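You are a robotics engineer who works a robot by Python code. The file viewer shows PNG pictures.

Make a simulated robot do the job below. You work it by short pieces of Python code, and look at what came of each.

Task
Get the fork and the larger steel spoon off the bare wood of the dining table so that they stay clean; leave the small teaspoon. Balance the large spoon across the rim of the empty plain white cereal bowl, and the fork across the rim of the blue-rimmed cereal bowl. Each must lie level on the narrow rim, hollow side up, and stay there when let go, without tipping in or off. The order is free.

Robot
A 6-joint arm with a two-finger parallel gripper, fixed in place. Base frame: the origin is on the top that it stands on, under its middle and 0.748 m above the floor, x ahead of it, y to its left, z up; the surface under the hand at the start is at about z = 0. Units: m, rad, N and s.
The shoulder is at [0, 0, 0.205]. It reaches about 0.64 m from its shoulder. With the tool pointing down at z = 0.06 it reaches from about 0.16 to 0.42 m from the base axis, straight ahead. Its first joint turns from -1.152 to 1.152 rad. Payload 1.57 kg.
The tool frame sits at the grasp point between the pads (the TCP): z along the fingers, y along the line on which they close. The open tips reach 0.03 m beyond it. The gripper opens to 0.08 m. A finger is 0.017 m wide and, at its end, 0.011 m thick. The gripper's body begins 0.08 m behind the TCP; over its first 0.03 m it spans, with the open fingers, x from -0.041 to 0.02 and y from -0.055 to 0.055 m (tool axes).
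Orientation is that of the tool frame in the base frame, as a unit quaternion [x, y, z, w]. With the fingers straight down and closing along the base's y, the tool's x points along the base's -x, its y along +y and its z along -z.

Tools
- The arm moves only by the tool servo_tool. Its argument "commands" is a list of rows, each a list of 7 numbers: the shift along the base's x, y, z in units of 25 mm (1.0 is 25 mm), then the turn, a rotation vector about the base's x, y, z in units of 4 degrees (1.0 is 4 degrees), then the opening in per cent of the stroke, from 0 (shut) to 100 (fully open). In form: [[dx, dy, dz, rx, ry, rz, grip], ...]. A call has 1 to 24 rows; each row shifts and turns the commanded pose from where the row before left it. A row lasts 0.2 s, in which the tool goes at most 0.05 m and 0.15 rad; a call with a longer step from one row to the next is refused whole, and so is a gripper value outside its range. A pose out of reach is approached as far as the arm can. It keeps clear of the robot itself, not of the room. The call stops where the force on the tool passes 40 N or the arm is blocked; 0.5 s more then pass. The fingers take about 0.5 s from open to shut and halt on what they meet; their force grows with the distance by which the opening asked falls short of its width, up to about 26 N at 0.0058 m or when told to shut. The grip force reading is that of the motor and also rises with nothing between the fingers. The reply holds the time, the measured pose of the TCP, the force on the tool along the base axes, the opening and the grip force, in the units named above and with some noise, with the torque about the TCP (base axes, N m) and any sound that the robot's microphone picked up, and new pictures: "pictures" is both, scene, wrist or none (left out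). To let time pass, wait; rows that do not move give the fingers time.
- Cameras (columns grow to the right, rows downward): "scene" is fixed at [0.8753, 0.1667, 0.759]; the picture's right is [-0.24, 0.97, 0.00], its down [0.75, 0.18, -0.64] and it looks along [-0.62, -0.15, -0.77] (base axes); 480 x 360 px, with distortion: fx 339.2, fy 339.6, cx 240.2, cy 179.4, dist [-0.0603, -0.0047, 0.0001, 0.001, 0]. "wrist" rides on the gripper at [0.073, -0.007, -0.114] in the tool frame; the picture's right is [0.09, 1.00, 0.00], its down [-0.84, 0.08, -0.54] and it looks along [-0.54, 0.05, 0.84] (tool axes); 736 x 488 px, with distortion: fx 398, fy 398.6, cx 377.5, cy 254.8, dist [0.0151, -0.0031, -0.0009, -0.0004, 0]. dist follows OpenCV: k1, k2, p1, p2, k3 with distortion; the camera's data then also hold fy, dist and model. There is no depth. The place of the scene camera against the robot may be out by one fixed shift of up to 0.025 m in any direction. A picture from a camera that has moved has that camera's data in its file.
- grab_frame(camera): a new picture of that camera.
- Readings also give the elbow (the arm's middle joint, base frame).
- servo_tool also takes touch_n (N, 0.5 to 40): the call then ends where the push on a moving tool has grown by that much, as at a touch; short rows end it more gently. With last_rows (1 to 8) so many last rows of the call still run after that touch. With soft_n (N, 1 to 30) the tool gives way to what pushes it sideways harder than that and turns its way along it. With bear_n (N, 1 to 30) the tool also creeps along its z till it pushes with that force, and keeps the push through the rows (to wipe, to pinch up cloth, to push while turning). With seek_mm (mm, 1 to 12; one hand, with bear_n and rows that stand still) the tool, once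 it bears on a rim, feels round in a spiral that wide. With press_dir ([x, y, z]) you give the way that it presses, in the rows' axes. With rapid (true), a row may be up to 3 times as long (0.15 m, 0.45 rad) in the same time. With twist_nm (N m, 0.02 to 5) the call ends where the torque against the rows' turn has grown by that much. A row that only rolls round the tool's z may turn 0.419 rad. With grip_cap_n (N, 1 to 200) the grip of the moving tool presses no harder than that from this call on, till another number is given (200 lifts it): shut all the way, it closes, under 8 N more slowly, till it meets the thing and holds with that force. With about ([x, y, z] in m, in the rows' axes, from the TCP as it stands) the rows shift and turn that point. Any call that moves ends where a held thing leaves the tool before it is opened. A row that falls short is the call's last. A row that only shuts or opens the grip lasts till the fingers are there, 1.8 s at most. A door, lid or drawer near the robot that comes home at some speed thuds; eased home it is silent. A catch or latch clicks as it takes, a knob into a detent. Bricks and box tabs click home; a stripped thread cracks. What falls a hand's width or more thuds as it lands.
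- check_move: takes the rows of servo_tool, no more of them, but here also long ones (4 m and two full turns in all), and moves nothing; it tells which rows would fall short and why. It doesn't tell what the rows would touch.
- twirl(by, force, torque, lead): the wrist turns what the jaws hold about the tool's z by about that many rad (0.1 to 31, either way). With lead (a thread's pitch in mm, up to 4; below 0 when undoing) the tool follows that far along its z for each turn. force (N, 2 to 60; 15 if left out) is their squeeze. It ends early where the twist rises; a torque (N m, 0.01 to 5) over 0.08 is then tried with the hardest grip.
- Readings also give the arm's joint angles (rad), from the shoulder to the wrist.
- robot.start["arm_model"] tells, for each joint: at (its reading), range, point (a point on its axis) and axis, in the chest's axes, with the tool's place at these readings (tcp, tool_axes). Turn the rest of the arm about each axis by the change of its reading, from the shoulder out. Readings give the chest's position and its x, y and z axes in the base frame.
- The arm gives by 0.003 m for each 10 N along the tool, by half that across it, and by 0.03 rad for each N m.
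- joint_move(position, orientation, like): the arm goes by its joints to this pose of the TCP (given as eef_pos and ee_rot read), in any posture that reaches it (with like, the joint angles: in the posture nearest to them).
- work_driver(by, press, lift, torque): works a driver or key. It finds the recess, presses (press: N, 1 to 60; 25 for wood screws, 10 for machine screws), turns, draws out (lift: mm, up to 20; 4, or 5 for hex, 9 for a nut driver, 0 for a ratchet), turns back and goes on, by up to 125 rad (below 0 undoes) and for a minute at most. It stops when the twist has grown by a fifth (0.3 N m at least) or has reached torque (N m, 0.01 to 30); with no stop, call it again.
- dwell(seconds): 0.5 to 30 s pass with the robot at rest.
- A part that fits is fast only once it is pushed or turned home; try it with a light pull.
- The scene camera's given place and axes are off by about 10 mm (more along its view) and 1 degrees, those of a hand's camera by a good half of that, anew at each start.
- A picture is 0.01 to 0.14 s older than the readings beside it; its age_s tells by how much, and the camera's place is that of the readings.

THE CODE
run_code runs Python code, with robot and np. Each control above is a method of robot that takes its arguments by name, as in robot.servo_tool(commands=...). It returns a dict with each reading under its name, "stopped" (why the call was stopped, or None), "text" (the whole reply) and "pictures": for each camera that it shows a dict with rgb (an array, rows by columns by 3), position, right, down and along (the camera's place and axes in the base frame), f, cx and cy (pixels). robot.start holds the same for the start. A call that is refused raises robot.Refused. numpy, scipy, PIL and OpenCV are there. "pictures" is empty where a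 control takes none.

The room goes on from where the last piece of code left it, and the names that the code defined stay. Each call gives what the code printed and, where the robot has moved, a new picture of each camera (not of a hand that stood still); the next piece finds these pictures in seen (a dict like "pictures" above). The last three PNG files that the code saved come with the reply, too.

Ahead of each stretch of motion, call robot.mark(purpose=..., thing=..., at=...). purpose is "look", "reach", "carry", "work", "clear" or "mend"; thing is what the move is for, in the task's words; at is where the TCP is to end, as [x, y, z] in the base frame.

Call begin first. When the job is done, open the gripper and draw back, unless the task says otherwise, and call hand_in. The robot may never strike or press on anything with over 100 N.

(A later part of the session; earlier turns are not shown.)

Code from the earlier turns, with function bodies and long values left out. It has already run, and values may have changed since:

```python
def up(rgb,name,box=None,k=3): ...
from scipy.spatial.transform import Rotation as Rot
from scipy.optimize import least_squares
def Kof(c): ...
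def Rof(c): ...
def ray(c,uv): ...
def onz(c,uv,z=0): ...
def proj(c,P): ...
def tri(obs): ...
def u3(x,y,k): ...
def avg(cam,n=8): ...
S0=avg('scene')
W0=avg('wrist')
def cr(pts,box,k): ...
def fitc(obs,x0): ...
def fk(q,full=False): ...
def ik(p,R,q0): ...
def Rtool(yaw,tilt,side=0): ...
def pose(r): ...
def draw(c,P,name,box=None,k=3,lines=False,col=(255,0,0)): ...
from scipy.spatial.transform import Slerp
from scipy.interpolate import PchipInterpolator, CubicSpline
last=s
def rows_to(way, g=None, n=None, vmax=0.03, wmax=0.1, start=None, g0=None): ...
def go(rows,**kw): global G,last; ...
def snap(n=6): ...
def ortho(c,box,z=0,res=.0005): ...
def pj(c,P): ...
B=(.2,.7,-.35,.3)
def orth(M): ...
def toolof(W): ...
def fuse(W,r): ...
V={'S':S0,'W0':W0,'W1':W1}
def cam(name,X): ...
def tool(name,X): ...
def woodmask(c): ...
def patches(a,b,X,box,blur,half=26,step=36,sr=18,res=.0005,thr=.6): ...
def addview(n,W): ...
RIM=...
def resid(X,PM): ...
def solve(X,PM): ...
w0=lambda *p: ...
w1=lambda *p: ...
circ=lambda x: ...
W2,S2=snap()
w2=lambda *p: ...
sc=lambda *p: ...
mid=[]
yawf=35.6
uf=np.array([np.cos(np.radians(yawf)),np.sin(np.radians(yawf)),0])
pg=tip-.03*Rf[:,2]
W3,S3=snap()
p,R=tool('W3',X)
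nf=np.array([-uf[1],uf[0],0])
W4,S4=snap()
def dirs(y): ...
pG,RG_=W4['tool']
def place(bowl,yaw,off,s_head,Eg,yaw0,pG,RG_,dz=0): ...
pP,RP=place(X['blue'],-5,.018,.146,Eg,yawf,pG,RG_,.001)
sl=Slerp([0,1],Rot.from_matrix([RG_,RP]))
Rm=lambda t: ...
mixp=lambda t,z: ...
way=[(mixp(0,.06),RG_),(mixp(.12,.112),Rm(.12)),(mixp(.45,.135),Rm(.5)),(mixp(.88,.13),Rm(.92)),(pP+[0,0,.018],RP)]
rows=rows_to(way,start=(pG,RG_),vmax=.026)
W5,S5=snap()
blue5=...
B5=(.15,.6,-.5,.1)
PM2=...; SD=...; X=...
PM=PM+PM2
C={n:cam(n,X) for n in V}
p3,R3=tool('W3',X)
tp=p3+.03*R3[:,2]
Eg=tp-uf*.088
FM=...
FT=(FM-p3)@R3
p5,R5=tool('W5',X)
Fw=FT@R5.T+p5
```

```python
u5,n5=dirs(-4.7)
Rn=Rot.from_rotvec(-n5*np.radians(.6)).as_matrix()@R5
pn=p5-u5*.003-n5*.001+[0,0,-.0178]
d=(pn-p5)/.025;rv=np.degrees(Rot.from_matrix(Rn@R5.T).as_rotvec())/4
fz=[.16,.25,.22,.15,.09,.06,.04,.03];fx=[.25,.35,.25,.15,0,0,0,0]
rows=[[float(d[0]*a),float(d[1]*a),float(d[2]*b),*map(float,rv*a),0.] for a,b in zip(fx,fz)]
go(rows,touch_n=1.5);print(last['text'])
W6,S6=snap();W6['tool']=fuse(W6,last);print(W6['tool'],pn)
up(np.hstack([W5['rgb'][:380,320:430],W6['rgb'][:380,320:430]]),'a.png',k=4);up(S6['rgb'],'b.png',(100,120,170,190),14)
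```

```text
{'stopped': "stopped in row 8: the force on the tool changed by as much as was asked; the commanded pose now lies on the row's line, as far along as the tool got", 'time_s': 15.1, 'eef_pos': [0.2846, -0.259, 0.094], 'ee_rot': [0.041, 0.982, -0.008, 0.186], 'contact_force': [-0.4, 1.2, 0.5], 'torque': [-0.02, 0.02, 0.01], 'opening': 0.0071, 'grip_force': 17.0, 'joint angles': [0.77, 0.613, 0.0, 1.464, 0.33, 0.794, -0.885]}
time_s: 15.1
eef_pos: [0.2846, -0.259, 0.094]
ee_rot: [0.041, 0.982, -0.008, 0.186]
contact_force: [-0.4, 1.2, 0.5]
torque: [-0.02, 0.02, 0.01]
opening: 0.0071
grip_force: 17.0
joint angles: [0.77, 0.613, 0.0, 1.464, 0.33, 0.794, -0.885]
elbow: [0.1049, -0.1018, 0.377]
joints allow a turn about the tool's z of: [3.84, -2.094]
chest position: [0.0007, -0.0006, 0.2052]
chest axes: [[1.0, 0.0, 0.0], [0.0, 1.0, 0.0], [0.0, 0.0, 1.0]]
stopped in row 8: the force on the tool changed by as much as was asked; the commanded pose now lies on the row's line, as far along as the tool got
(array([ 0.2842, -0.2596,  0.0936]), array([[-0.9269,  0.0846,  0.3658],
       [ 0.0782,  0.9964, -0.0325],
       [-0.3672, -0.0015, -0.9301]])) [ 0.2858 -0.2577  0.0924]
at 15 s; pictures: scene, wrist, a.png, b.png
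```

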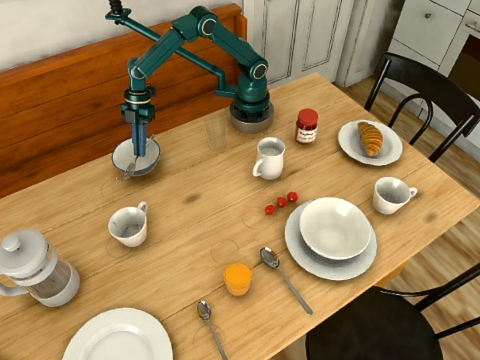

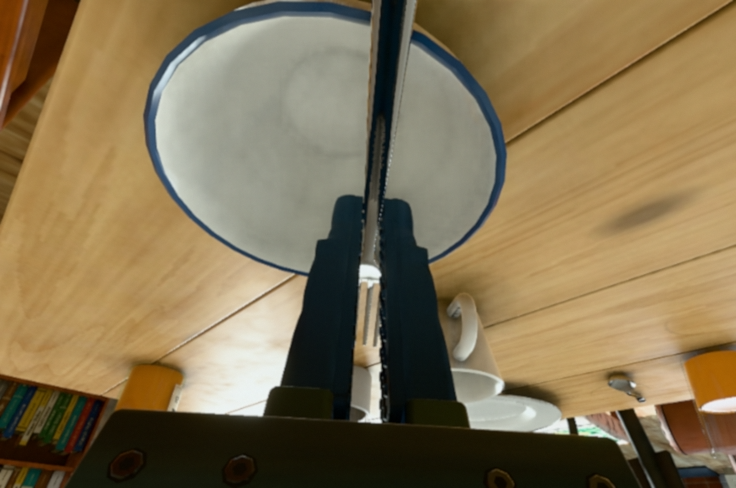

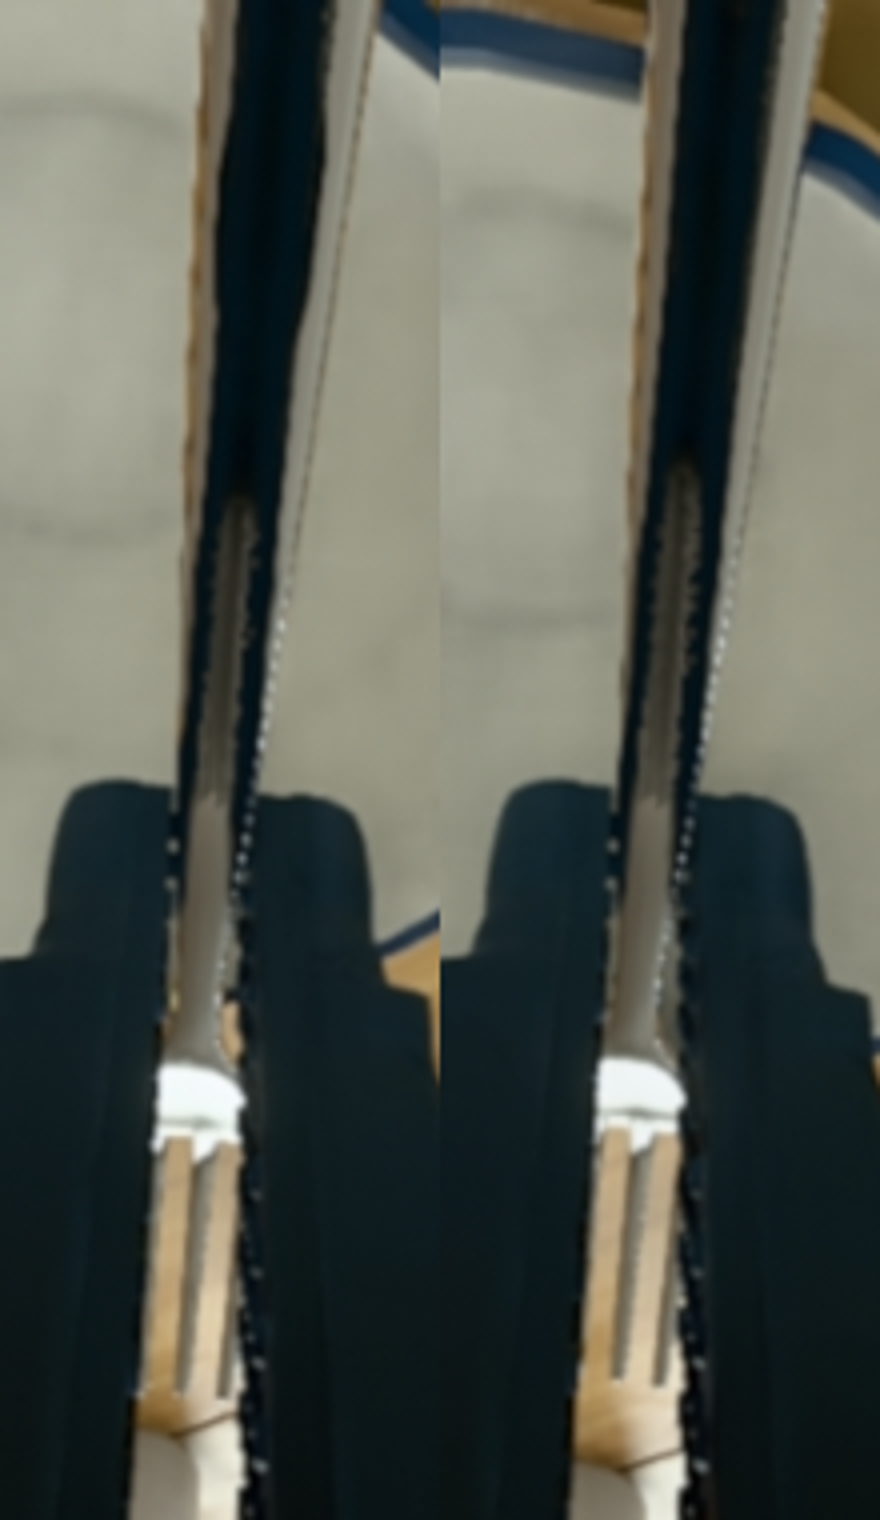

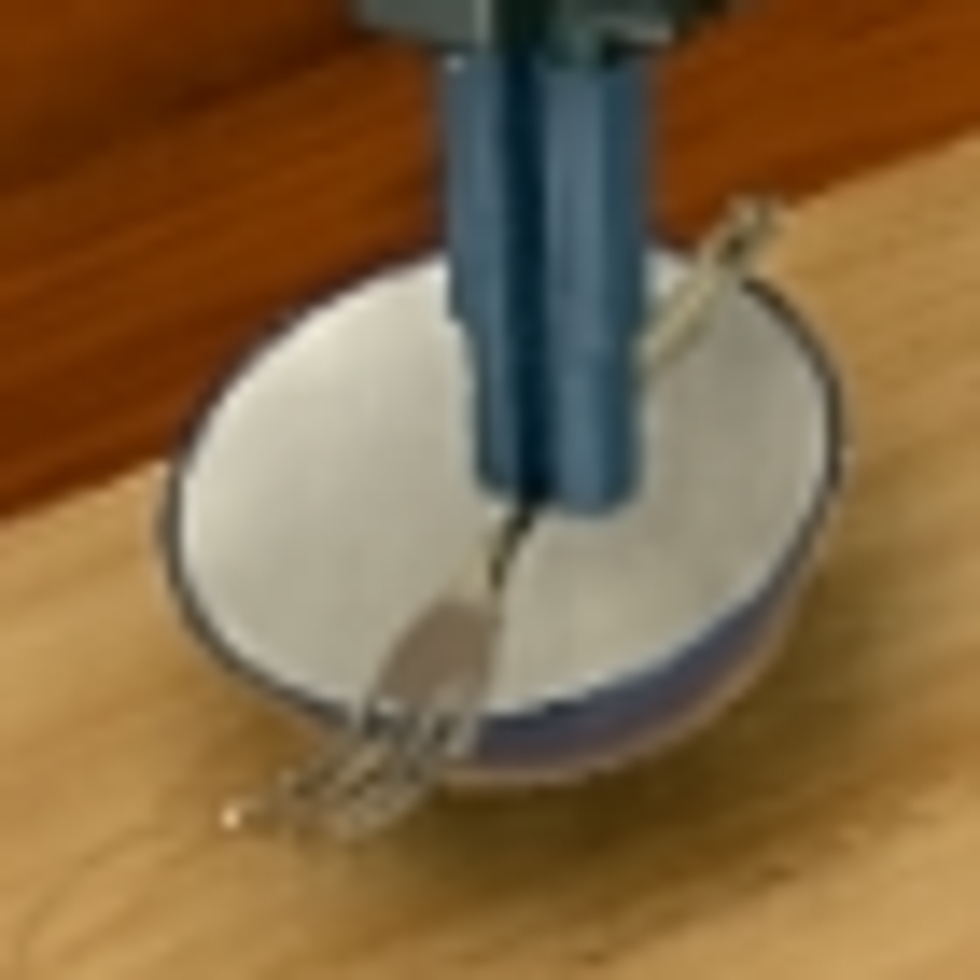

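```python
robot.mark(purpose='clear',thing='fork',at=[float(x) for x in W6['tool'][0]])
go([[0,0,0,0,0,0,17.],[0,0,0,0,0,0,36.]])
W7,S7=snap();W7['tool']=fuse(W7,last);print(W7['tool'])
up(W7['rgb'],'a.png',(130,0,530,380),3);up(S7['rgb'],'b.png',(100,120,170,190),14)
up(S7['rgb'],'c.png',(215,225,325,325),10)
```

```text
{'stopped': None, 'time_s': 15.8, 'eef_pos': [0.2846, -0.2589, 0.0939], 'ee_rot': [0.041, 0.982, -0.008, 0.186], 'contact_force': [0.6, 0.2, 0.1], 'torque': [-0.04, -0.03, 0.04], 'opening': 0.0292, 'grip_force': 0.0, 'joint angles': [0.77, 0.613, 0.0, 1.464, 0.33, 0.794, -0.885]}
(array([ 0.2842, -0.2596,  0.0935]), array([[-0.9269,  0.0846,  0.3657],
       [ 0.0781,  0.9964, -0.0324],
       [-0.3672, -0.0015, -0.9302]]))
at 16 s; pictures: scene, wrist, a.png, b.png, c.png
```

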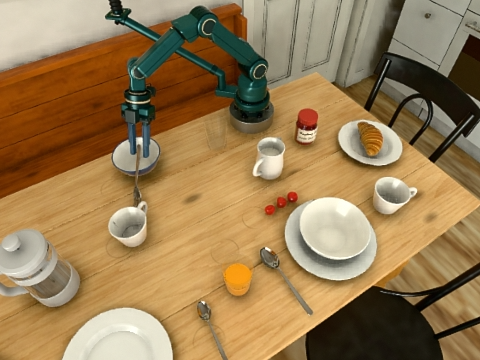

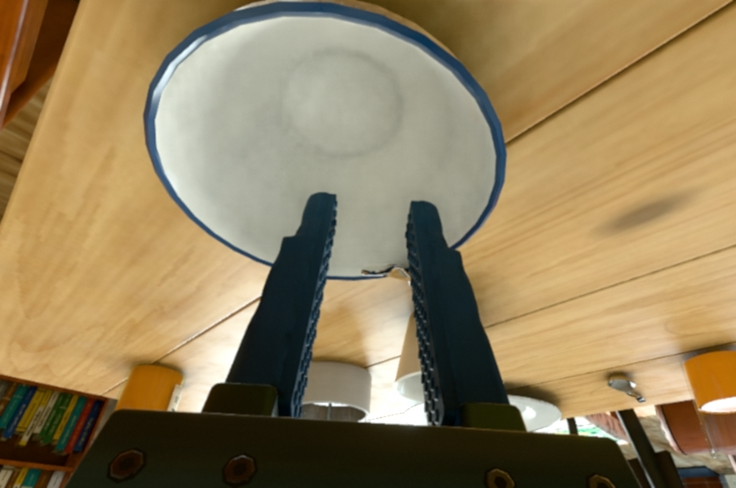

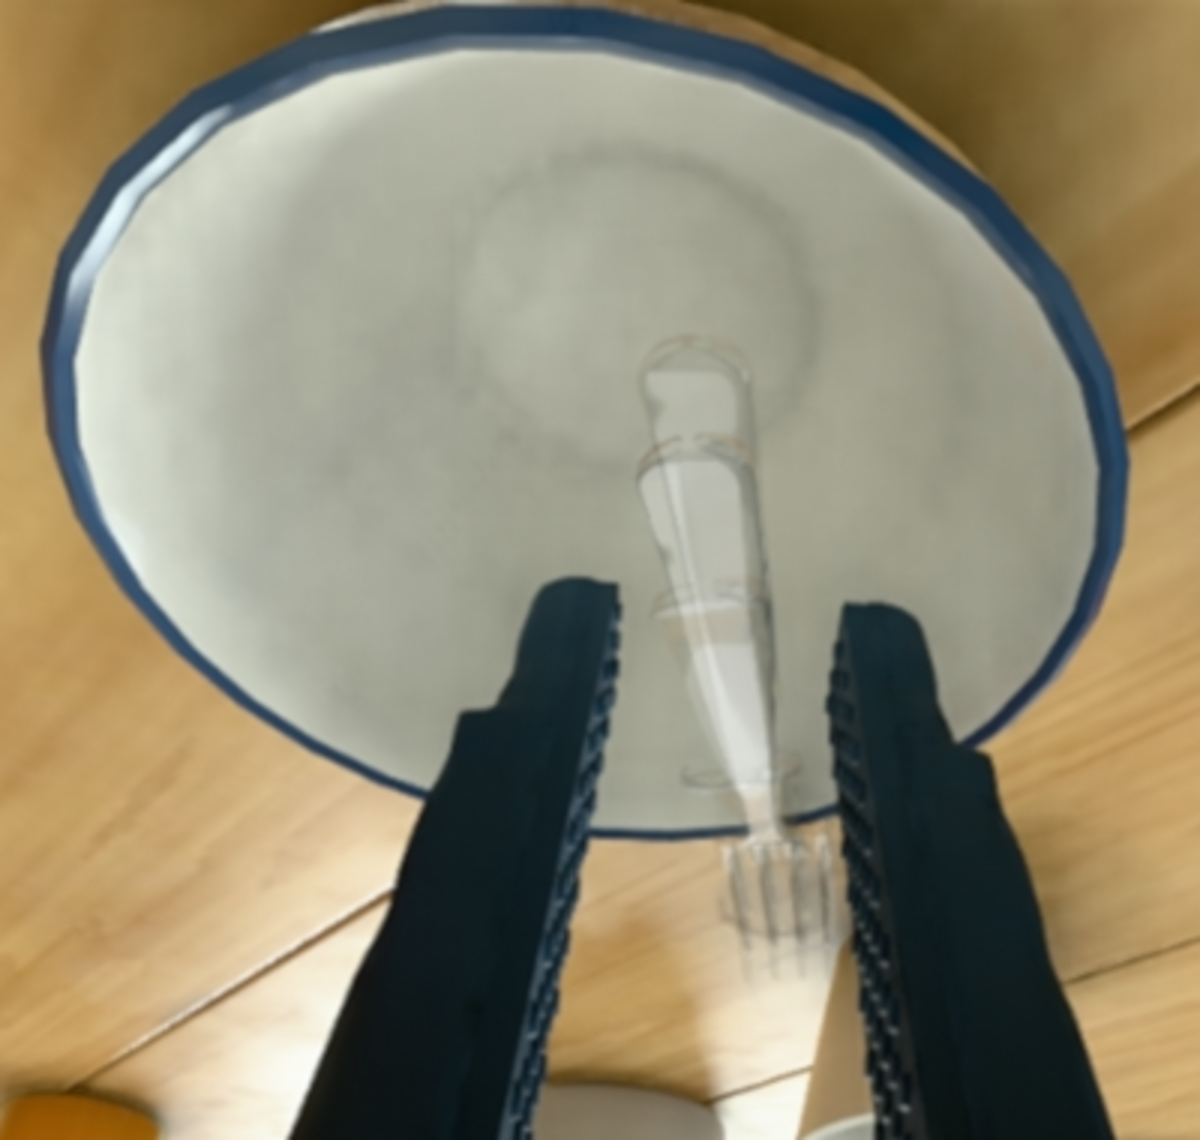

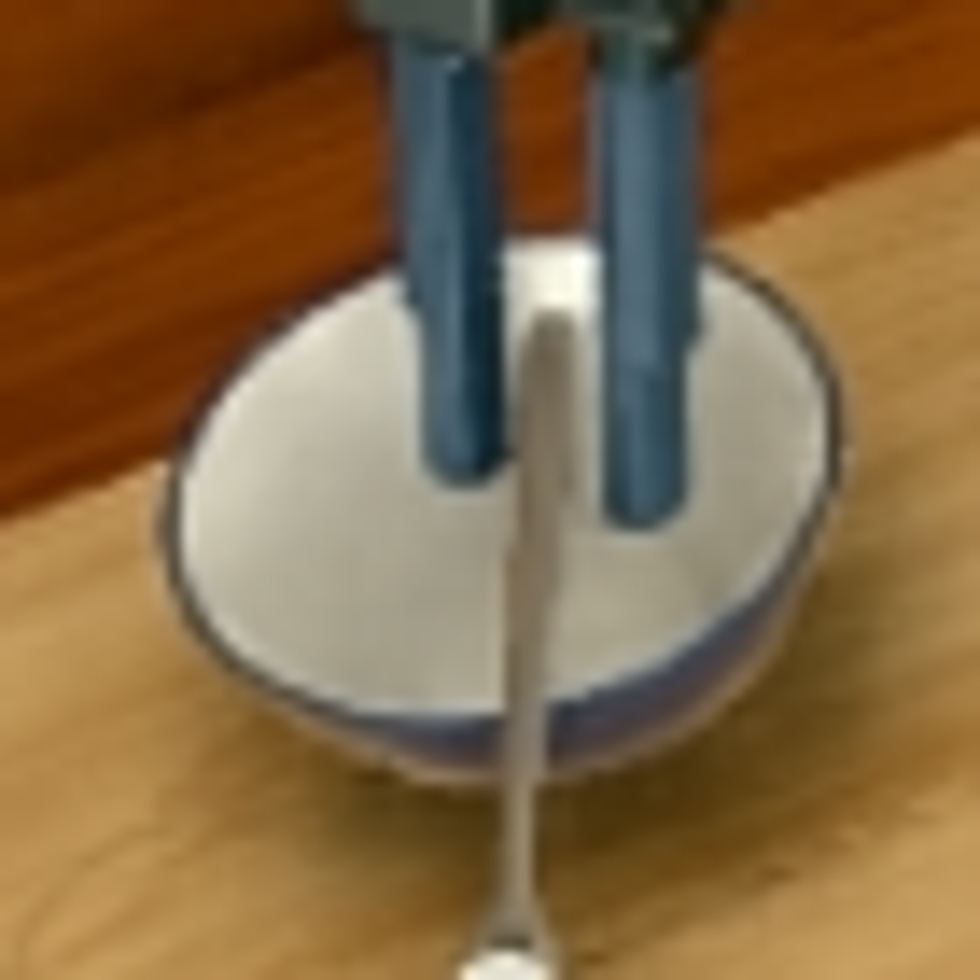

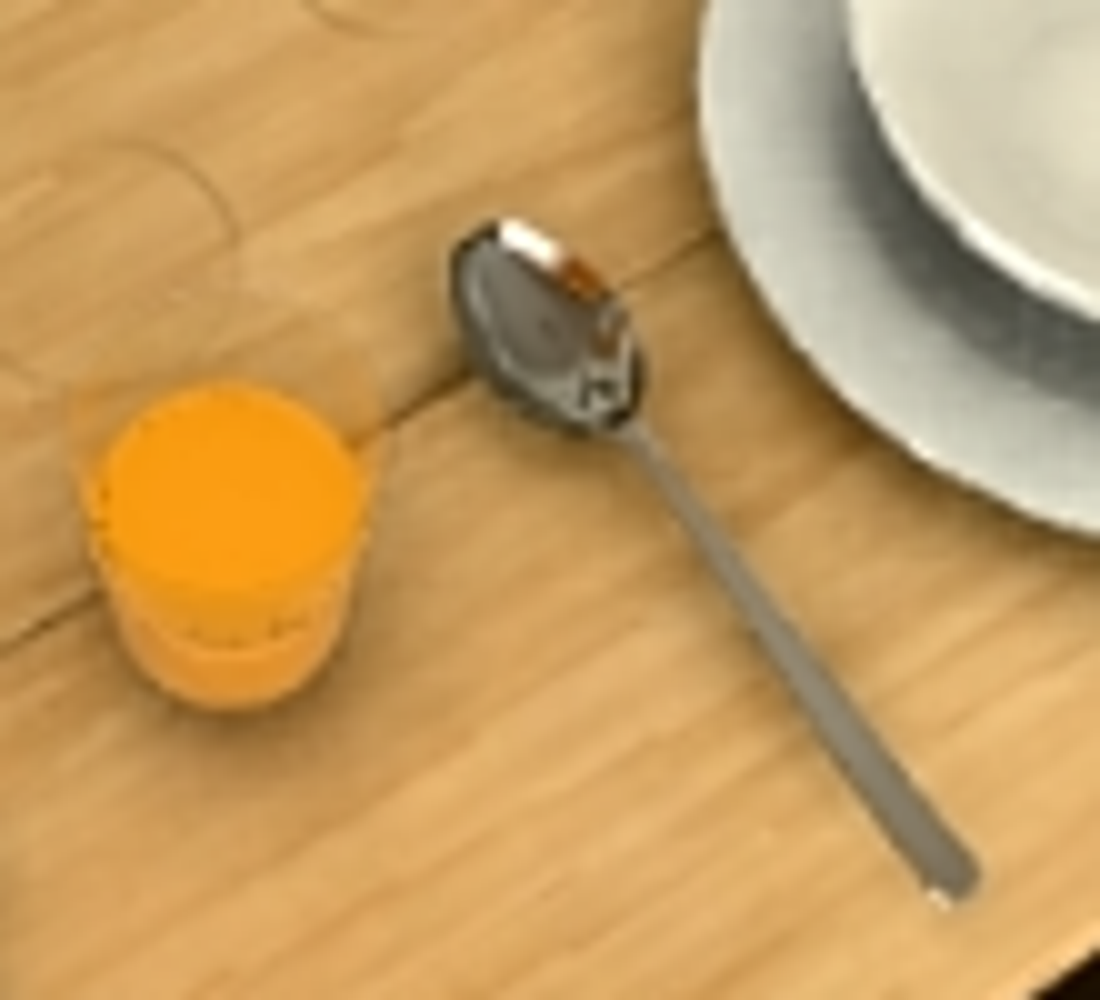

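```python
W8,S8=snap(10);W8['tool']=fuse(W8,last)
up(W8['rgb'],'a.png',(310,220,470,380),7);up(S8['rgb'],'b.png',(100,125,175,225),12)
d=W7['rgb'].astype(float)-W8['rgb'].astype(float)
up(np.clip(128+d*3,0,255).astype(np.uint8),'c.png',(300,60,460,370),4)
```

```text
at 16 s; pictures: a.png, b.png, c.png
```

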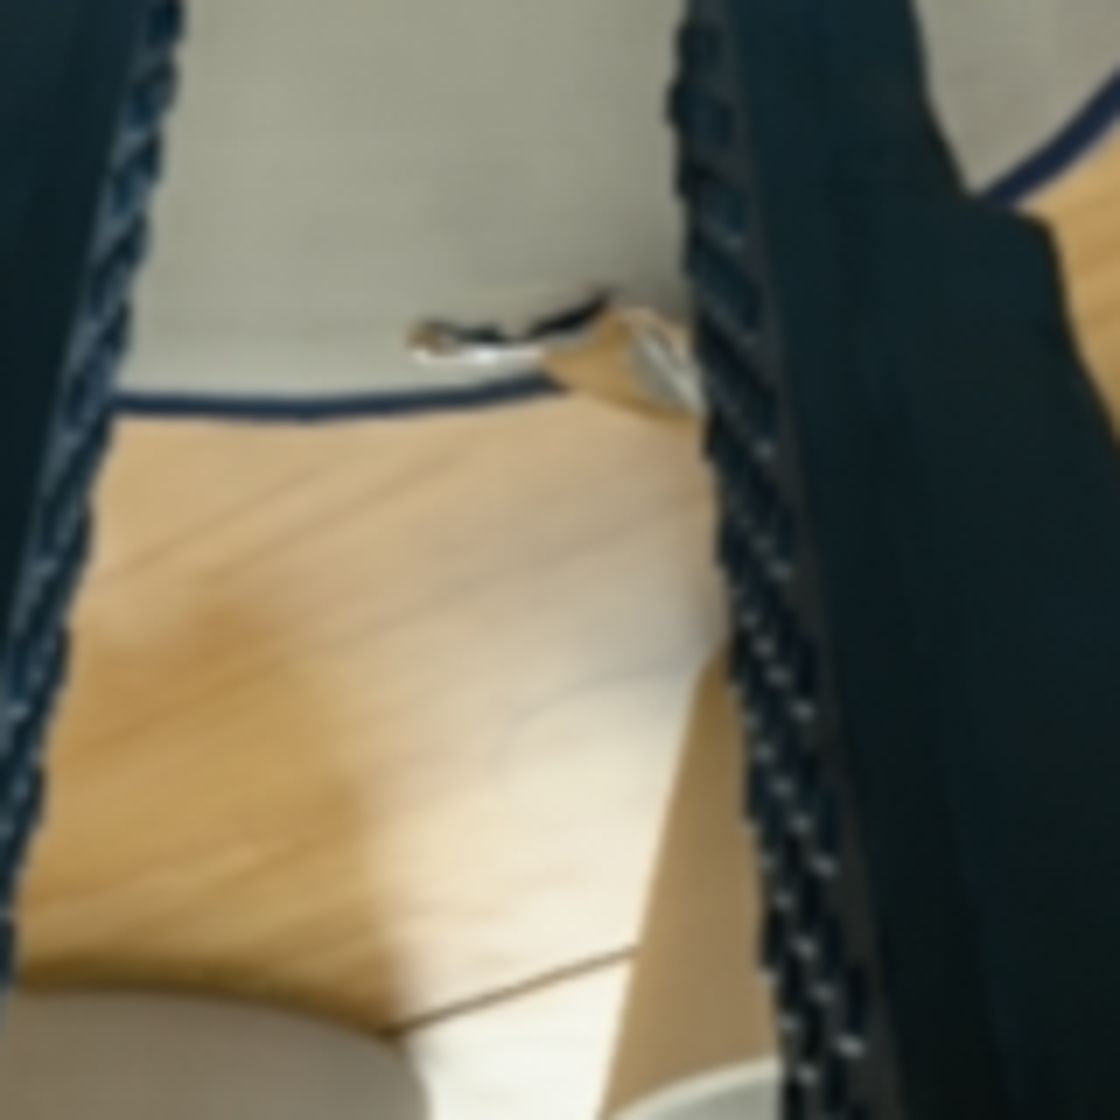

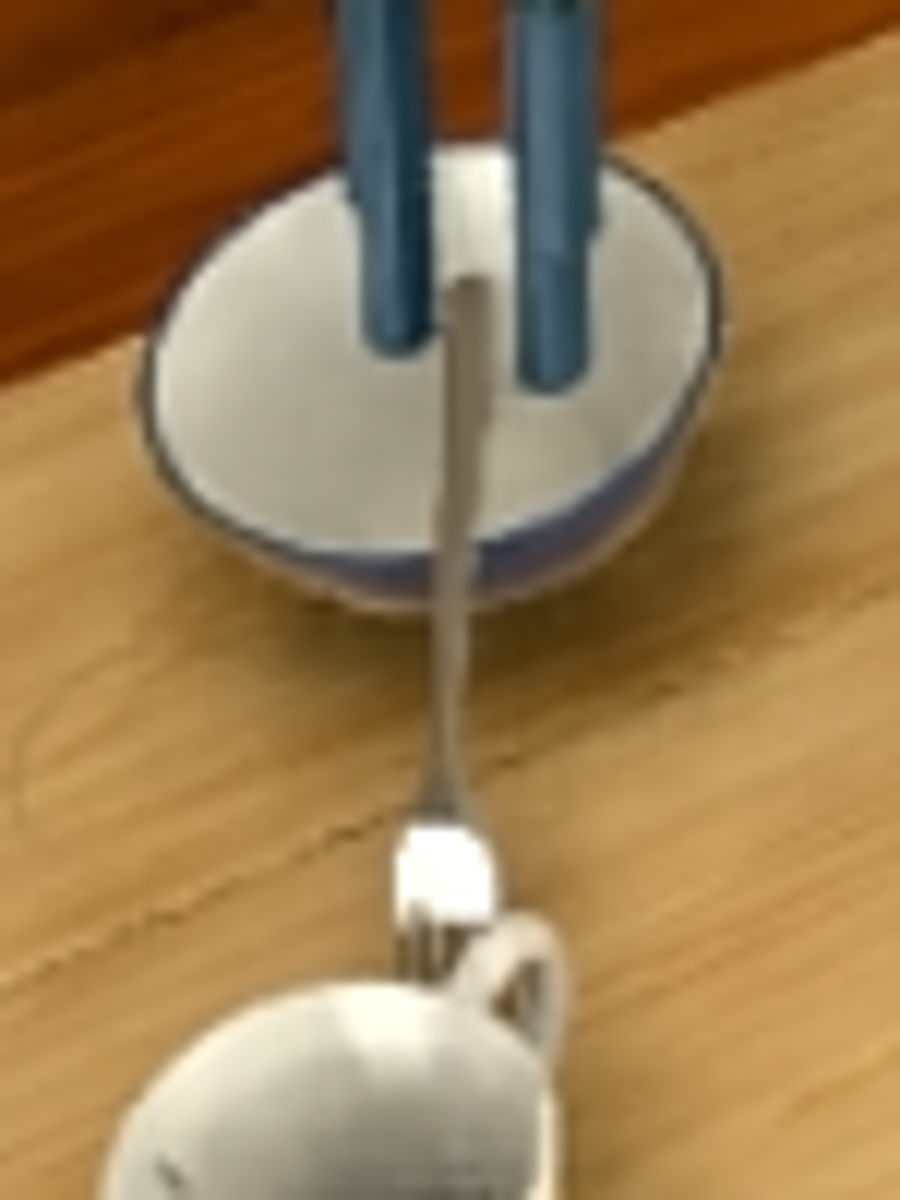

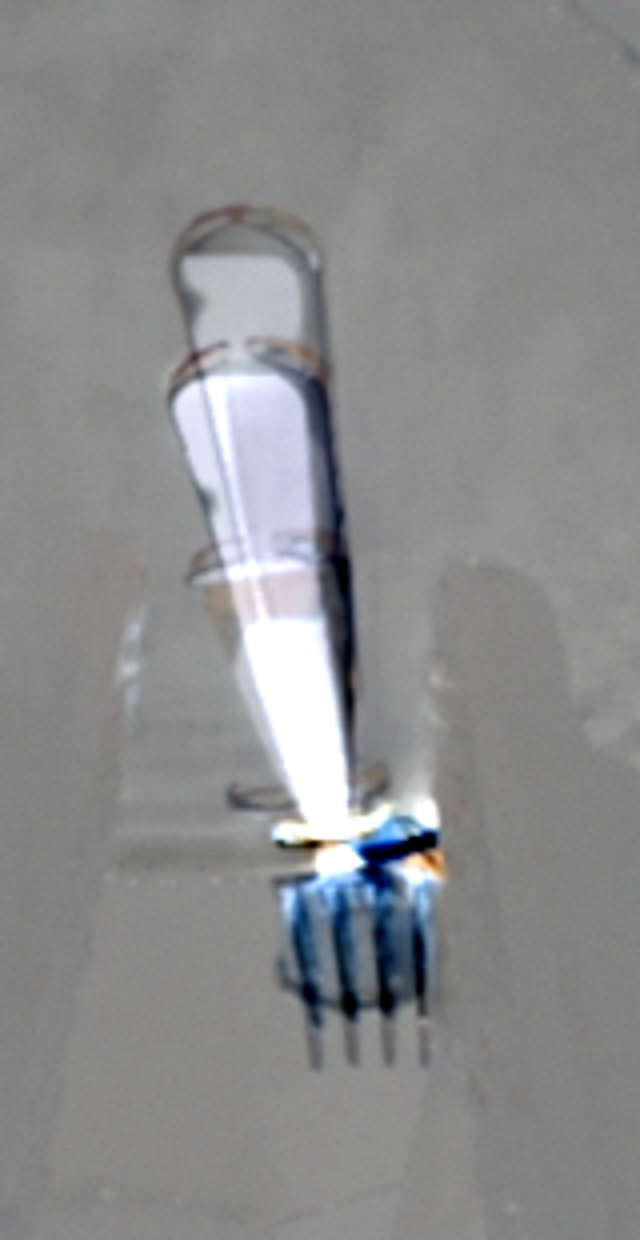

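```python
addview('W8',W8)
blue8=cr([(540,28),(420,32),(320,52),(210,110),(125,180),(78,260),(60,355),(72,440),(90,510),(135,585),(180,648),(250,708),(330,760),(410,790),(640,834),(740,831),(820,814),(990,732),(1050,672),(1088,605),(1108,540),(1113,465),(1095,370),(1048,275),(975,195),(872,118),(750,60),(630,32)],(130,0),3)
RIM.append(('blue','W8',blue8,.0005))
PM2=[m for m in(patches('W5','W8',X,B5,1.2,sr=8),patches('W0','W8',X,B5,1.5,sr=8)) if m]
PM=PM+PM2;X,SD=solve(X,PM);C={n:cam(n,X) for n in V}
print(X['blue'],X['pW8'],X['rW8'],X['hp'])
p8,R8=tool('W8',X);Fw=FT@R8.T+p8;print(Fw[:3],np.linalg.norm(Fw[:3,:2]-X['blue'][:2],axis=1))
def fitpose(obs,x0,pri=None):
    def T(x,m): return Rot.from_euler('ZYX',x[3:],degrees=True).apply(m)+x[:3]
    def r(x):
        o=np.concatenate([(pj(c,T(x,m))-uv).ravel()*w for m,c,uv,w in obs])
        return np.r_[o,x[5]/10] if pri is None else np.r_[o,pri(x)]
    o=least_squares(r,x0,x_scale=[.001]*3+[1]*3);return o.x,o.fun,np.sqrt(np.diag(np.linalg.pinv(o.jac.T@o.jac))),lambda m:T(o.x,m)
g=lambda *p:cr([p],(300,60),4)
ob=[((0,0,.002),C['W8'],g(243,208),1),((.005,-.0055,.002),C['W8'],g(172,265),np.array([1,.2])),((.005,.0055,.002),C['W8'],g(324,258),np.array([1,.2])),((.146,0,.0028),C['W8'],g(358,882),.5)]+[((.1926,y,.0194),C['W8'],g(a,b),1) for y,a,b in((-.0097,317,1071),(-.0032,353,1068),(.0032,390,1067),(.0097,425,1066))]
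x,r,sd,T=fitpose(ob,[.24,-.26,.07,0,5,0]);print('frame1',x,sd,np.abs(r).max())
ss=np.linspace(0,.19,191);L=T(np.c_[ss,0*ss,0*ss]);i=np.argmin(np.abs(np.linalg.norm(L[60:,:2]-X['blue'][:2],axis=1)-X['blue'][3]))+60;print('rim at s',ss[i],L[i])
sc=lambda *p:cr([p],(100,125),12);w8=lambda *p:cr([p],(310,220),7)
print(tri([(C['S'],sc(468,275)),(C['W8'],w8(510,340))]))
ob=[((0,0,.002),C['S'],sc(468,275),1),((0,0,.002),C['W8'],w8(510,340),1),((.1126,0,.0083),C['S'],sc(445,775),np.array([1,.5])),((.146,0,.0028),C['S'],sc(445,922),np.array([1,.5]))]
x,r,sd,T=fitpose(ob,[.3,-.26,.09,15,25,0]);print('now',x,sd,r)
print(T(np.array([(0,0,.002),(.04,0,.005),(.06,0,.007),(.08,0,.008),(.1,0,.008),(.1126,0,.0083),(.146,0,.0028),(.17,0,.009),(.1926,0,.0194)])))
L=T(np.c_[ss,0*ss,0*ss]);i=np.argmin(np.abs(np.linalg.norm(L[:,:2]-X['blue'][:2],axis=1)-X['blue'][3]));print('rim at s',ss[i],L[i])
d=np.abs(S8['rgb'].astype(int)-S0['rgb'].astype(int)).max(2)
up(np.repeat(np.clip(d*4,0,255).astype(np.uint8)[...,None],3,2),'c.png',(80,110,200,270),k=5)
```

```text
[ 0.2878 -0.2776  0.0591  0.0681] [ 0.0002  0.0004 -0.0001] [-0.0004  0.0005  0.001 ] [ 0.0029  0.0027 -0.0055]
[[ 0.2077 -0.2529  0.0619]
 [ 0.3198 -0.2621  0.0687]
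 [ 0.3532 -0.2648  0.0636]] [0.0838 0.0356 0.0666]
frame1 [ 0.237  -0.2625  0.0775  4.333  13.2491 -1.9846] [0.0025 0.0004 0.0037 0.2763 0.7039 2.5112] 1.4159441394356236
rim at s 0.11800000000000001 [ 0.3515 -0.2538  0.0504]
(array([ 0.2946, -0.2556,  0.0935]), [0.0009, 0.0009])
now [ 0.2939 -0.2551  0.0911 11.0509 36.4493 -0.2855] [ 0.0023  0.0005  0.0016 15.9854 38.9744  9.6669] [ 0.5526  0.3941 -0.0713  0.037  -0.0763 -0.2534  0.0699 -0.2809 -0.0286]
[[ 0.295  -0.2549  0.0928]
 [ 0.3284 -0.2484  0.0714]
 [ 0.3453 -0.2451  0.0611]
 [ 0.3617 -0.2419  0.0501]
 [ 0.3775 -0.2388  0.0382]
 [ 0.3876 -0.2368  0.0309]
 [ 0.4108 -0.2323  0.0067]
 [ 0.4333 -0.2279 -0.0026]
 [ 0.4572 -0.2231 -0.0077]]
rim at s 0.068 [ 0.3475 -0.2447  0.0507]
at 16 s; pictures: c.png
```

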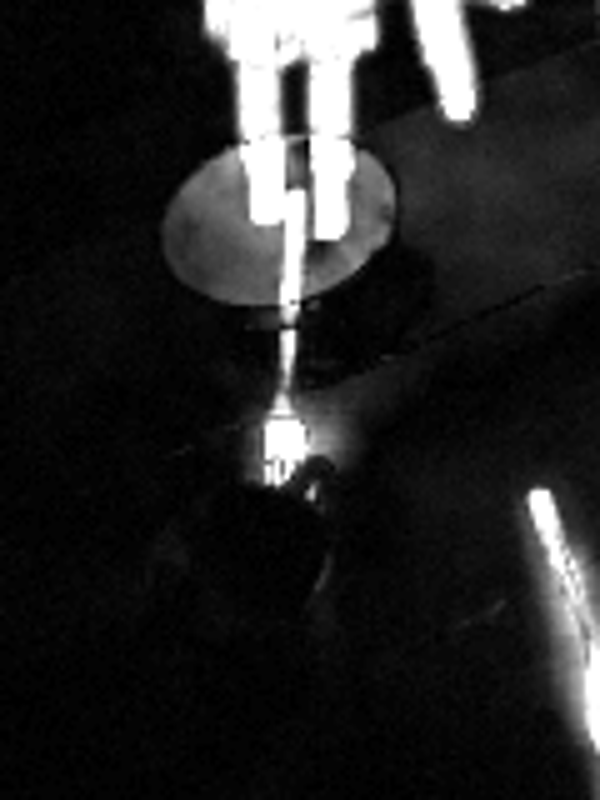

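```python
up(W2['rgb'],'a.png',(420,140,520,305),8)
up(W3['rgb'],'b.png',(330,245,400,355),11)
up(W0['rgb'],'c.png',(405,295,480,378),13)
```

```text
at 16 s; pictures: a.png, b.png, c.png
```

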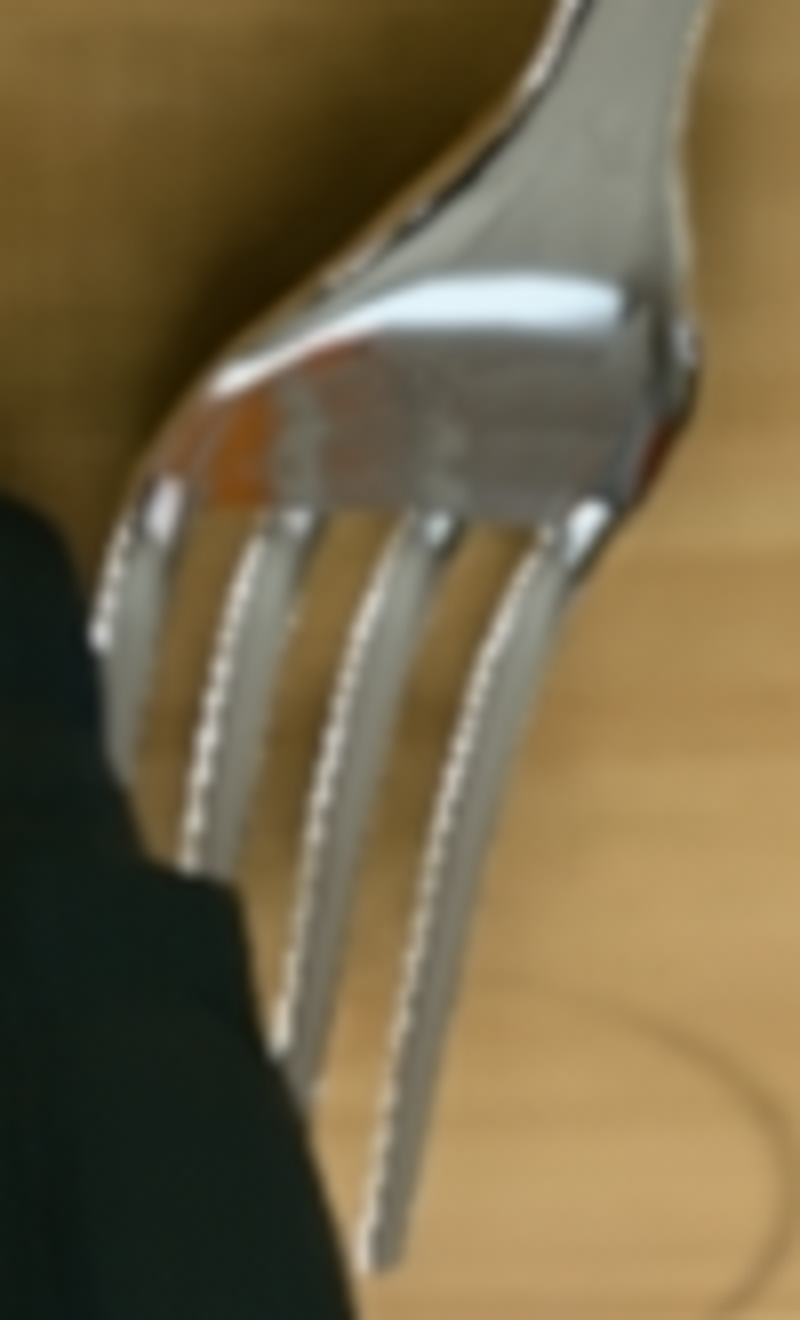

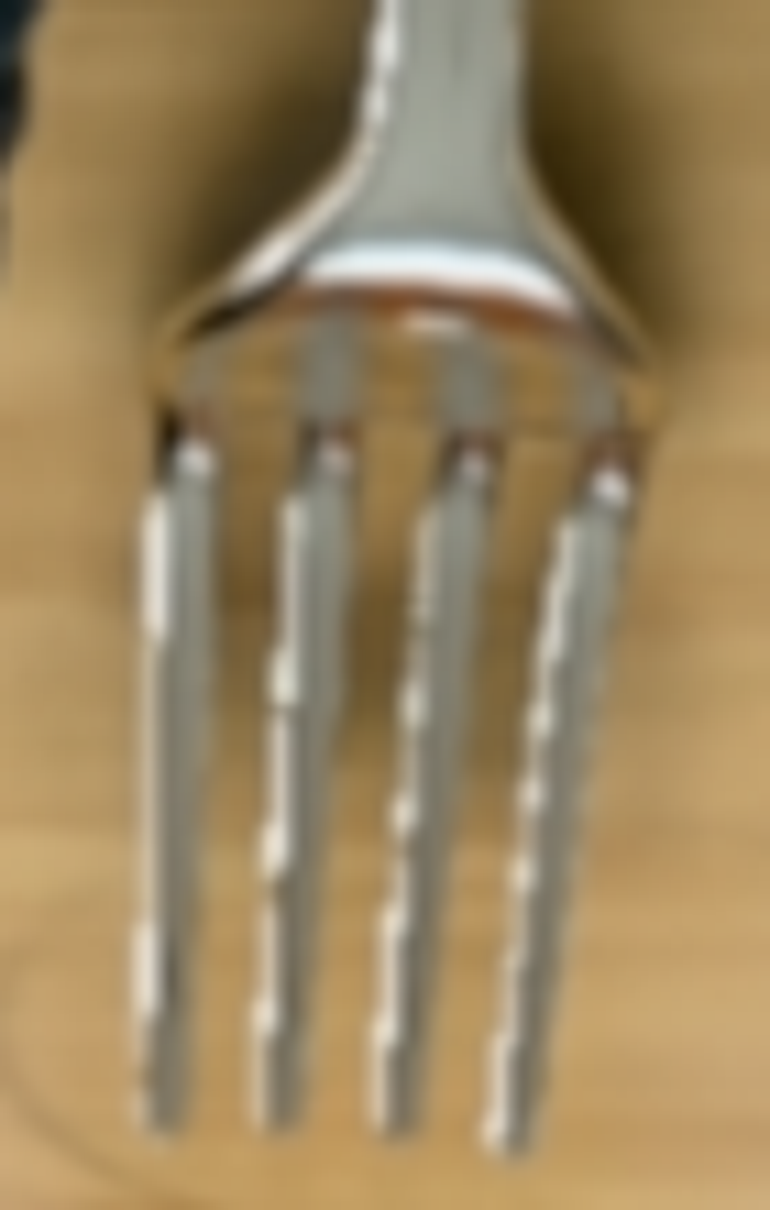

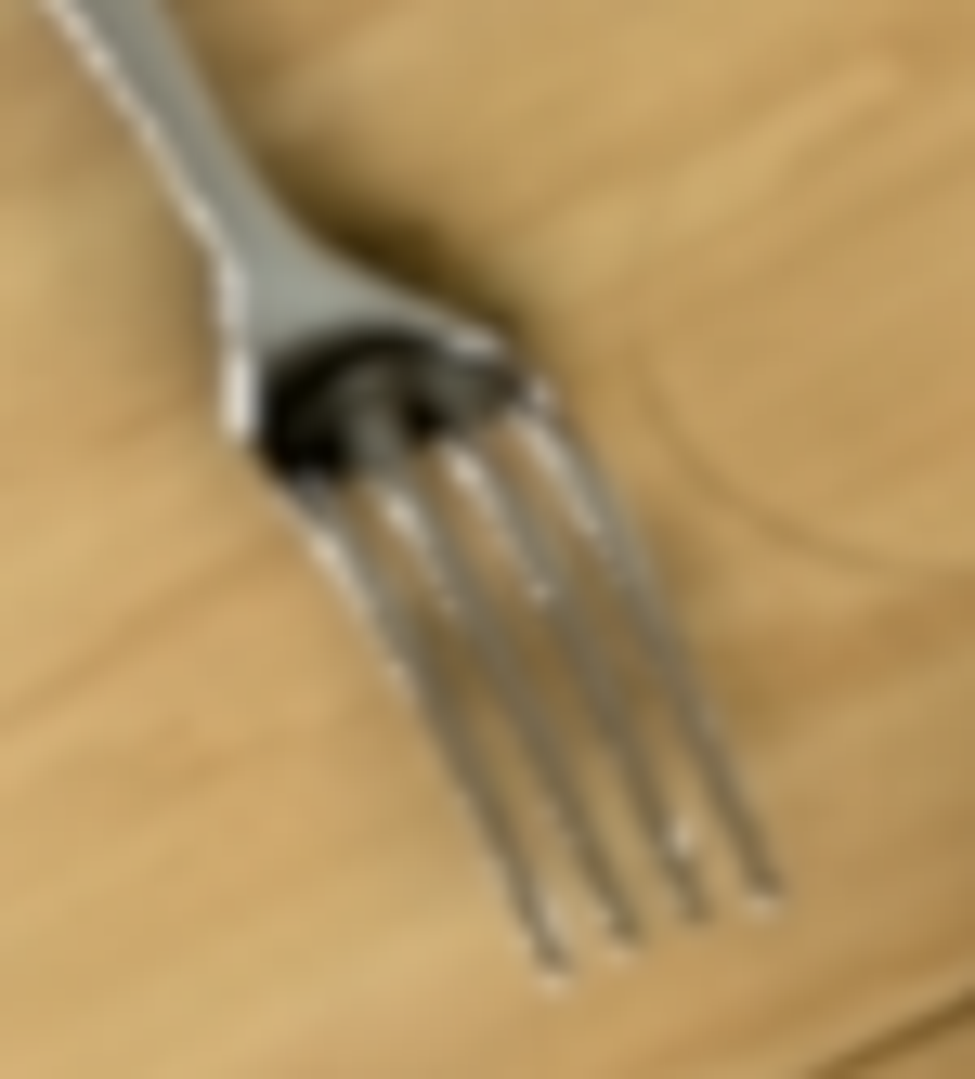

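```python
def curve(cA,uA,cB,uB):
    t=np.linspace(0,1,len(uB));UB=PchipInterpolator(t,uB)(np.linspace(-.03,1.03,800));dB=ray(cB,UB);b=np.array(cB['position'])-cA['position'];out=[]
    for a in uA:
        n=np.cross(ray(cA,a)[0],b);e=np.abs(dB@n)/np.linalg.norm(n);i=e.argmin()
        out.append(np.r_[tri([(cA,a),(cB,UB[i])])[0],e[i]*400])
    return np.array(out)
a2=lambda L:cr(L,(420,140),8);a3=lambda L:cr(L,(330,245),11)
def show(nm,P): print(nm);print(np.round(np.c_[(P[:,:3]-Eg)@uf*1000,(P[:,:3]-Eg)@nf*1000,(P[:,2]-X['zt'][0])*1000,P[:,3]],1).T)
show('t4',curve(C['W2'],a2([(580,520),(530,600),(490,700),(462,800),(441,900),(424,1000),(408,1100),(392,1200),(380,1275)]),C['W3'],a3([(613,440),(597,520),(580,600),(565,700),(550,800),(538,900),(526,1000),(507,1160)])))
show('t3',curve(C['W2'],a2([(435,512),(392,600),(360,700),(336,800),(319,900),(303,1000)]),C['W3'],a3([(474,430),(457,520),(447,600),(435,700),(423,800),(413,900),(404,1000),(394,1140)])))
show('t2',curve(C['W2'],a2([(295,510),(262,600),(238,700),(219,800),(208,870)]),C['W3'],a3([(330,420),(318,520),(311,600),(302,700),(295,800),(289,900),(283,1000),(274,1138)])))
show('edgeR',curve(C['W2'],a2([(712,10),(690,100),(685,180),(697,280),(700,360),(685,430),(645,500),(575,600)]),C['W3'],a3([(536,0),(528,100),(535,170),(580,240),(630,315),(660,380),(650,440),(632,530),(615,620)])))
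show('edgeL',curve(C['W2'],a2([(560,10),(515,105),(450,170),(370,240),(290,305),(215,370),(160,440),(125,520)]),C['W3'],a3([(368,0),(360,100),(335,165),(280,220),(215,280),(160,335),(152,400),(143,500),(140,600)])))
b2=lambda L:cr(L,(400,0),4);b3=lambda L:cr(L,(260,0),4)
show('handle',curve(C['W2'],b2([(588,0),(548,110),(505,225),(465,350),(423,480),(388,590)]),C['W3'],b3([(543,0),(512,300),(483,600),(460,830),(441,1020),(436,1070)])))
```

```text
t4
[[146.8 155.7 163.  169.  173.9 178.4 183.1 187.7 191.3]
 [ 11.5  11.8  11.6  11.4  11.1  11.   10.8  10.7  10.6]
 [  1.6  -0.7   0.3   2.7   6.2  10.   13.9  18.   21. ]
 [  0.    0.    0.    0.    0.    0.    0.    0.    0. ]]
t3
[[148.9 156.8 163.9 170.1 174.8 179.7]
 [  4.8   4.7   4.6   4.5   4.3   4.2]
 [ -0.3  -1.1   0.1   2.5   6.1   9.7]
 [  0.    0.    0.    0.    0.    0. ]]
t2
[[149.2 156.3 162.7 168.4 172.2]
 [ -2.4  -2.6  -2.6  -2.7  -2.7]
 [  0.    0.    1.7   4.3   6.4]
 [  0.    0.    0.    0.    0. ]]
edgeR
[[108.9 113.2 117.9 124.3 129.9 135.7 141.9 153.7]
 [  4.3   4.8   6.3   9.1  11.2  12.6  12.9  13.5]
 [  9.5   9.7   9.1   8.1   7.2   5.9   4.6   0.8]
 [  0.    0.    0.    0.    0.    0.    0.    0. ]]
edgeL
[[107.3 103.7 103.4 111.4 121.2 132.1 141.7 149.1]
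 [ -2.6  -6.6  -9.5  -9.8 -10.2 -10.7 -11.1 -11.4]
 [ 12.3  22.3  26.4  21.3  14.8   7.8   3.1   1.6]
 [  0.    0.    0.    0.    0.    0.    0.    0. ]]
handle
[[ 69.6  75.9  83.3  91.6 101.4 110.7]
 [  0.6   0.7   0.7   0.8   0.8   0.9]
 [  6.9   6.8   6.8   8.    9.4  10.7]
 [  0.1   0.1   0.    0.    0.1   0. ]]
at 16 s; pictures: none, as the robot has not moved
```

```python
under=PchipInterpolator([0,.04,.07,.09,.11,.12,.135,.146,.155,.165,.173,.1926],[0,.0022,.0042,.0058,.0075,.0075,.0047,.0013,0,.0015,.005,.0175])
U=np.c_[ss,0*ss,under(ss)]
def pri(x):
    L=Rot.from_euler('ZYX',x[3:],degrees=True).apply(U)+x[:3];rr=np.linalg.norm(L[:,:2]-X['blue'][:2],axis=1)
    return [x[5]/10,(L[:,2].min()-X['zt'][0])/.001,(np.interp(.069,rr[20:],L[20:,2])-.0597)/.001]
x,r,sd,T=fitpose(ob,[.294,-.255,.09,13,33,0],pri);print(x,sd,r)
print(T(np.array([(0,0,.002),(.098,0,.008),(.146,0,.003),(.1926,0,.0194)])))
print('mug handle',tri([(C['S'],sc(530,925)),(C['W5'],[u3(932,620,2)])]))
gp=T(np.array([.098,0,.008]))
for t in(6,8,10,12):
    Rg=Rtool(x[3],t);pg=gp-.021*Rg[:,2];print(t,pg,ik(pg,Rg,last['joint angles']),ik(pg+[-.006,0,.05],Rg,last['joint angles']))
Rg=Rtool(x[3],9);pg=gp-.021*Rg[:,2];hov=pg-.05*Rg[:,2]
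sl=Slerp([0,1],Rot.from_matrix([R8,Rg]));Rm=lambda t:sl(t).as_matrix()
a=p8-.03*R8[:,2]
way=[(a,R8),(np.r_[(a+(hov-a)*.15)[:2],.14],Rm(.15)),(np.r_[(a+(hov-a)*.7)[:2],.136],Rm(.8)),(hov,Rg)]
rows=rows_to(way,g=38,start=(p8,R8),vmax=.022)
ck=robot.check_move(commands=rows)['text'];print(len(rows),ck)
if 'every row' in ck and 5<x[3]<25:
    robot.mark(purpose='mend',thing='fork',at=[float(v) for v in pg])
    go(rows)
    W9,S9=snap();W9['tool']=fuse(W9,last);print(W9['tool'])
    up(W9['rgb'],'a.png',(250,0,520,330),4);up(S9['rgb'],'b.png',(100,125,175,225),12)
```

```text
[ 0.2942 -0.2551  0.0909 12.3648 33.3156 -0.259 ] [0.0018 0.0005 0.0013 1.112  0.5432 9.6293] [ 0.5254  0.5046 -0.0477  0.1321 -0.0316 -0.2918  0.0973 -0.2201 -0.0259  0.1485 -0.3222]
[[ 0.2953 -0.2549  0.0926]
 [ 0.3785 -0.2366  0.0438]
 [ 0.415  -0.2287  0.0133]
 [ 0.4618 -0.2183  0.0014]]
mug handle (array([ 0.4344, -0.1912,  0.0497]), [0.0004, 0.0004])
6 [ 0.3764 -0.2371  0.0647] (array([ 0.5019,  1.2987,  0.    ,  0.21  ,  0.0659,  1.5267, -0.716 ]), np.float64(0.007531755120093558)) (array([ 0.5073,  1.1815,  0.    ,  0.2103,  0.0648,  1.6279, -0.7137]), np.float64(0.011936868434821063))
8 [ 0.3757 -0.2373  0.0646] (array([ 0.5162,  1.2996,  0.    ,  0.2046,  0.0919,  1.52  , -0.7305]), np.float64(0.003754449108585562)) (array([ 0.5218,  1.1816,  0.    ,  0.205 ,  0.0909,  1.6216, -0.7253]), np.float64(0.008173260157720802))
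10 [ 0.375  -0.2374  0.0645] (array([ 0.5309,  1.3009,  0.    ,  0.199 ,  0.1185,  1.5134, -0.7458]), np.float64(2.49028013614928e-05)) (array([ 0.5367,  1.1823,  0.    ,  0.1995,  0.1176,  1.6154, -0.7376]), np.float64(0.004442045747691429))
12 [ 0.3743 -0.2376  0.0643] (array([ 0.5446,  1.1553,  0.    ,  0.5131,  0.1485,  1.323 , -0.7859]), np.float64(3.5352657957538393e-12)) (array([ 0.552 ,  1.1835,  0.    ,  0.1939,  0.1449,  1.6095, -0.7506]), np.float64(0.0007470149709275131))
11 would fall short: row 9, 10 (row 9: the arm is stretched; short by 0.003 m and 0.0 rad; no clear posture reaches the last pose from here; it does with the tool turned by [-0.244, -0.052, -0.035] rad about the base axes)
at 16 s; pictures: scene, wrist
```

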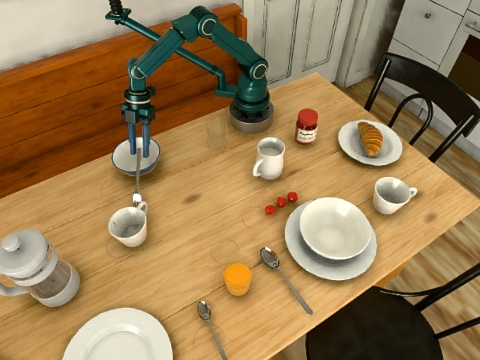

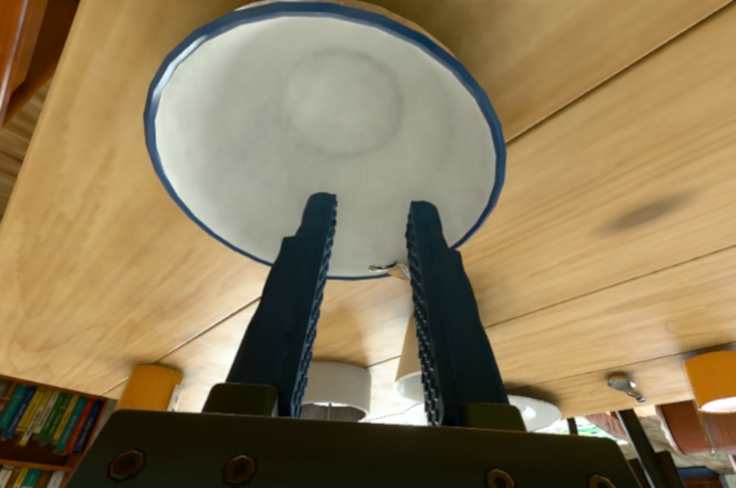

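```python
Rg=Rtool(x[3],15);pg=gp-.019*Rg[:,2];hov=pg-.05*Rg[:,2]
sl=Slerp([0,1],Rot.from_matrix([R8,Rg]));Rm=lambda t:sl(t).as_matrix()
a=p8+[-.005,0,.026]
way=[(a,R8),(np.r_[(a+(hov-a)*.2)[:2],.136],Rm(.2)),(np.r_[(a+(hov-a)*.7)[:2],.132],Rm(.8)),(hov,Rg)]
rows=rows_to(way,g=38,start=(p8,R8),vmax=.022)
ck=robot.check_move(commands=rows)['text'];print(len(rows),ck)
if 'every row' in ck:
    robot.mark(purpose='mend',thing='fork',at=[float(v) for v in pg])
    go(rows)
    W9,S9=snap(3);W9['tool']=fuse(W9,last);print(W9['tool'])
    up(W9['rgb'],'a.png',(250,0,520,330),4);up(S9['rgb'],'b.png',(100,125,175,225),12)
```

```text
9 every row is in reach
{'stopped': None, 'time_s': 18.6, 'eef_pos': [0.3592, -0.2404, 0.11], 'ee_rot': [-0.105, 0.986, 0.012, 0.127], 'contact_force': [0.5, -0.3, 0.1], 'torque': [0.02, 0.01, 0.03], 'opening': 0.0292, 'grip_force': 0.1, 'joint angles': [0.588, 0.983, 0.0, 0.641, 0.187, 1.34, -0.824]}
(array([ 0.3603, -0.2412,  0.1101]), array([[-0.9459, -0.2086,  0.2486],
       [-0.2022,  0.978 ,  0.0513],
       [-0.2538, -0.0017, -0.9673]]))
at 19 s; pictures: scene, wrist, a.png, b.png
```

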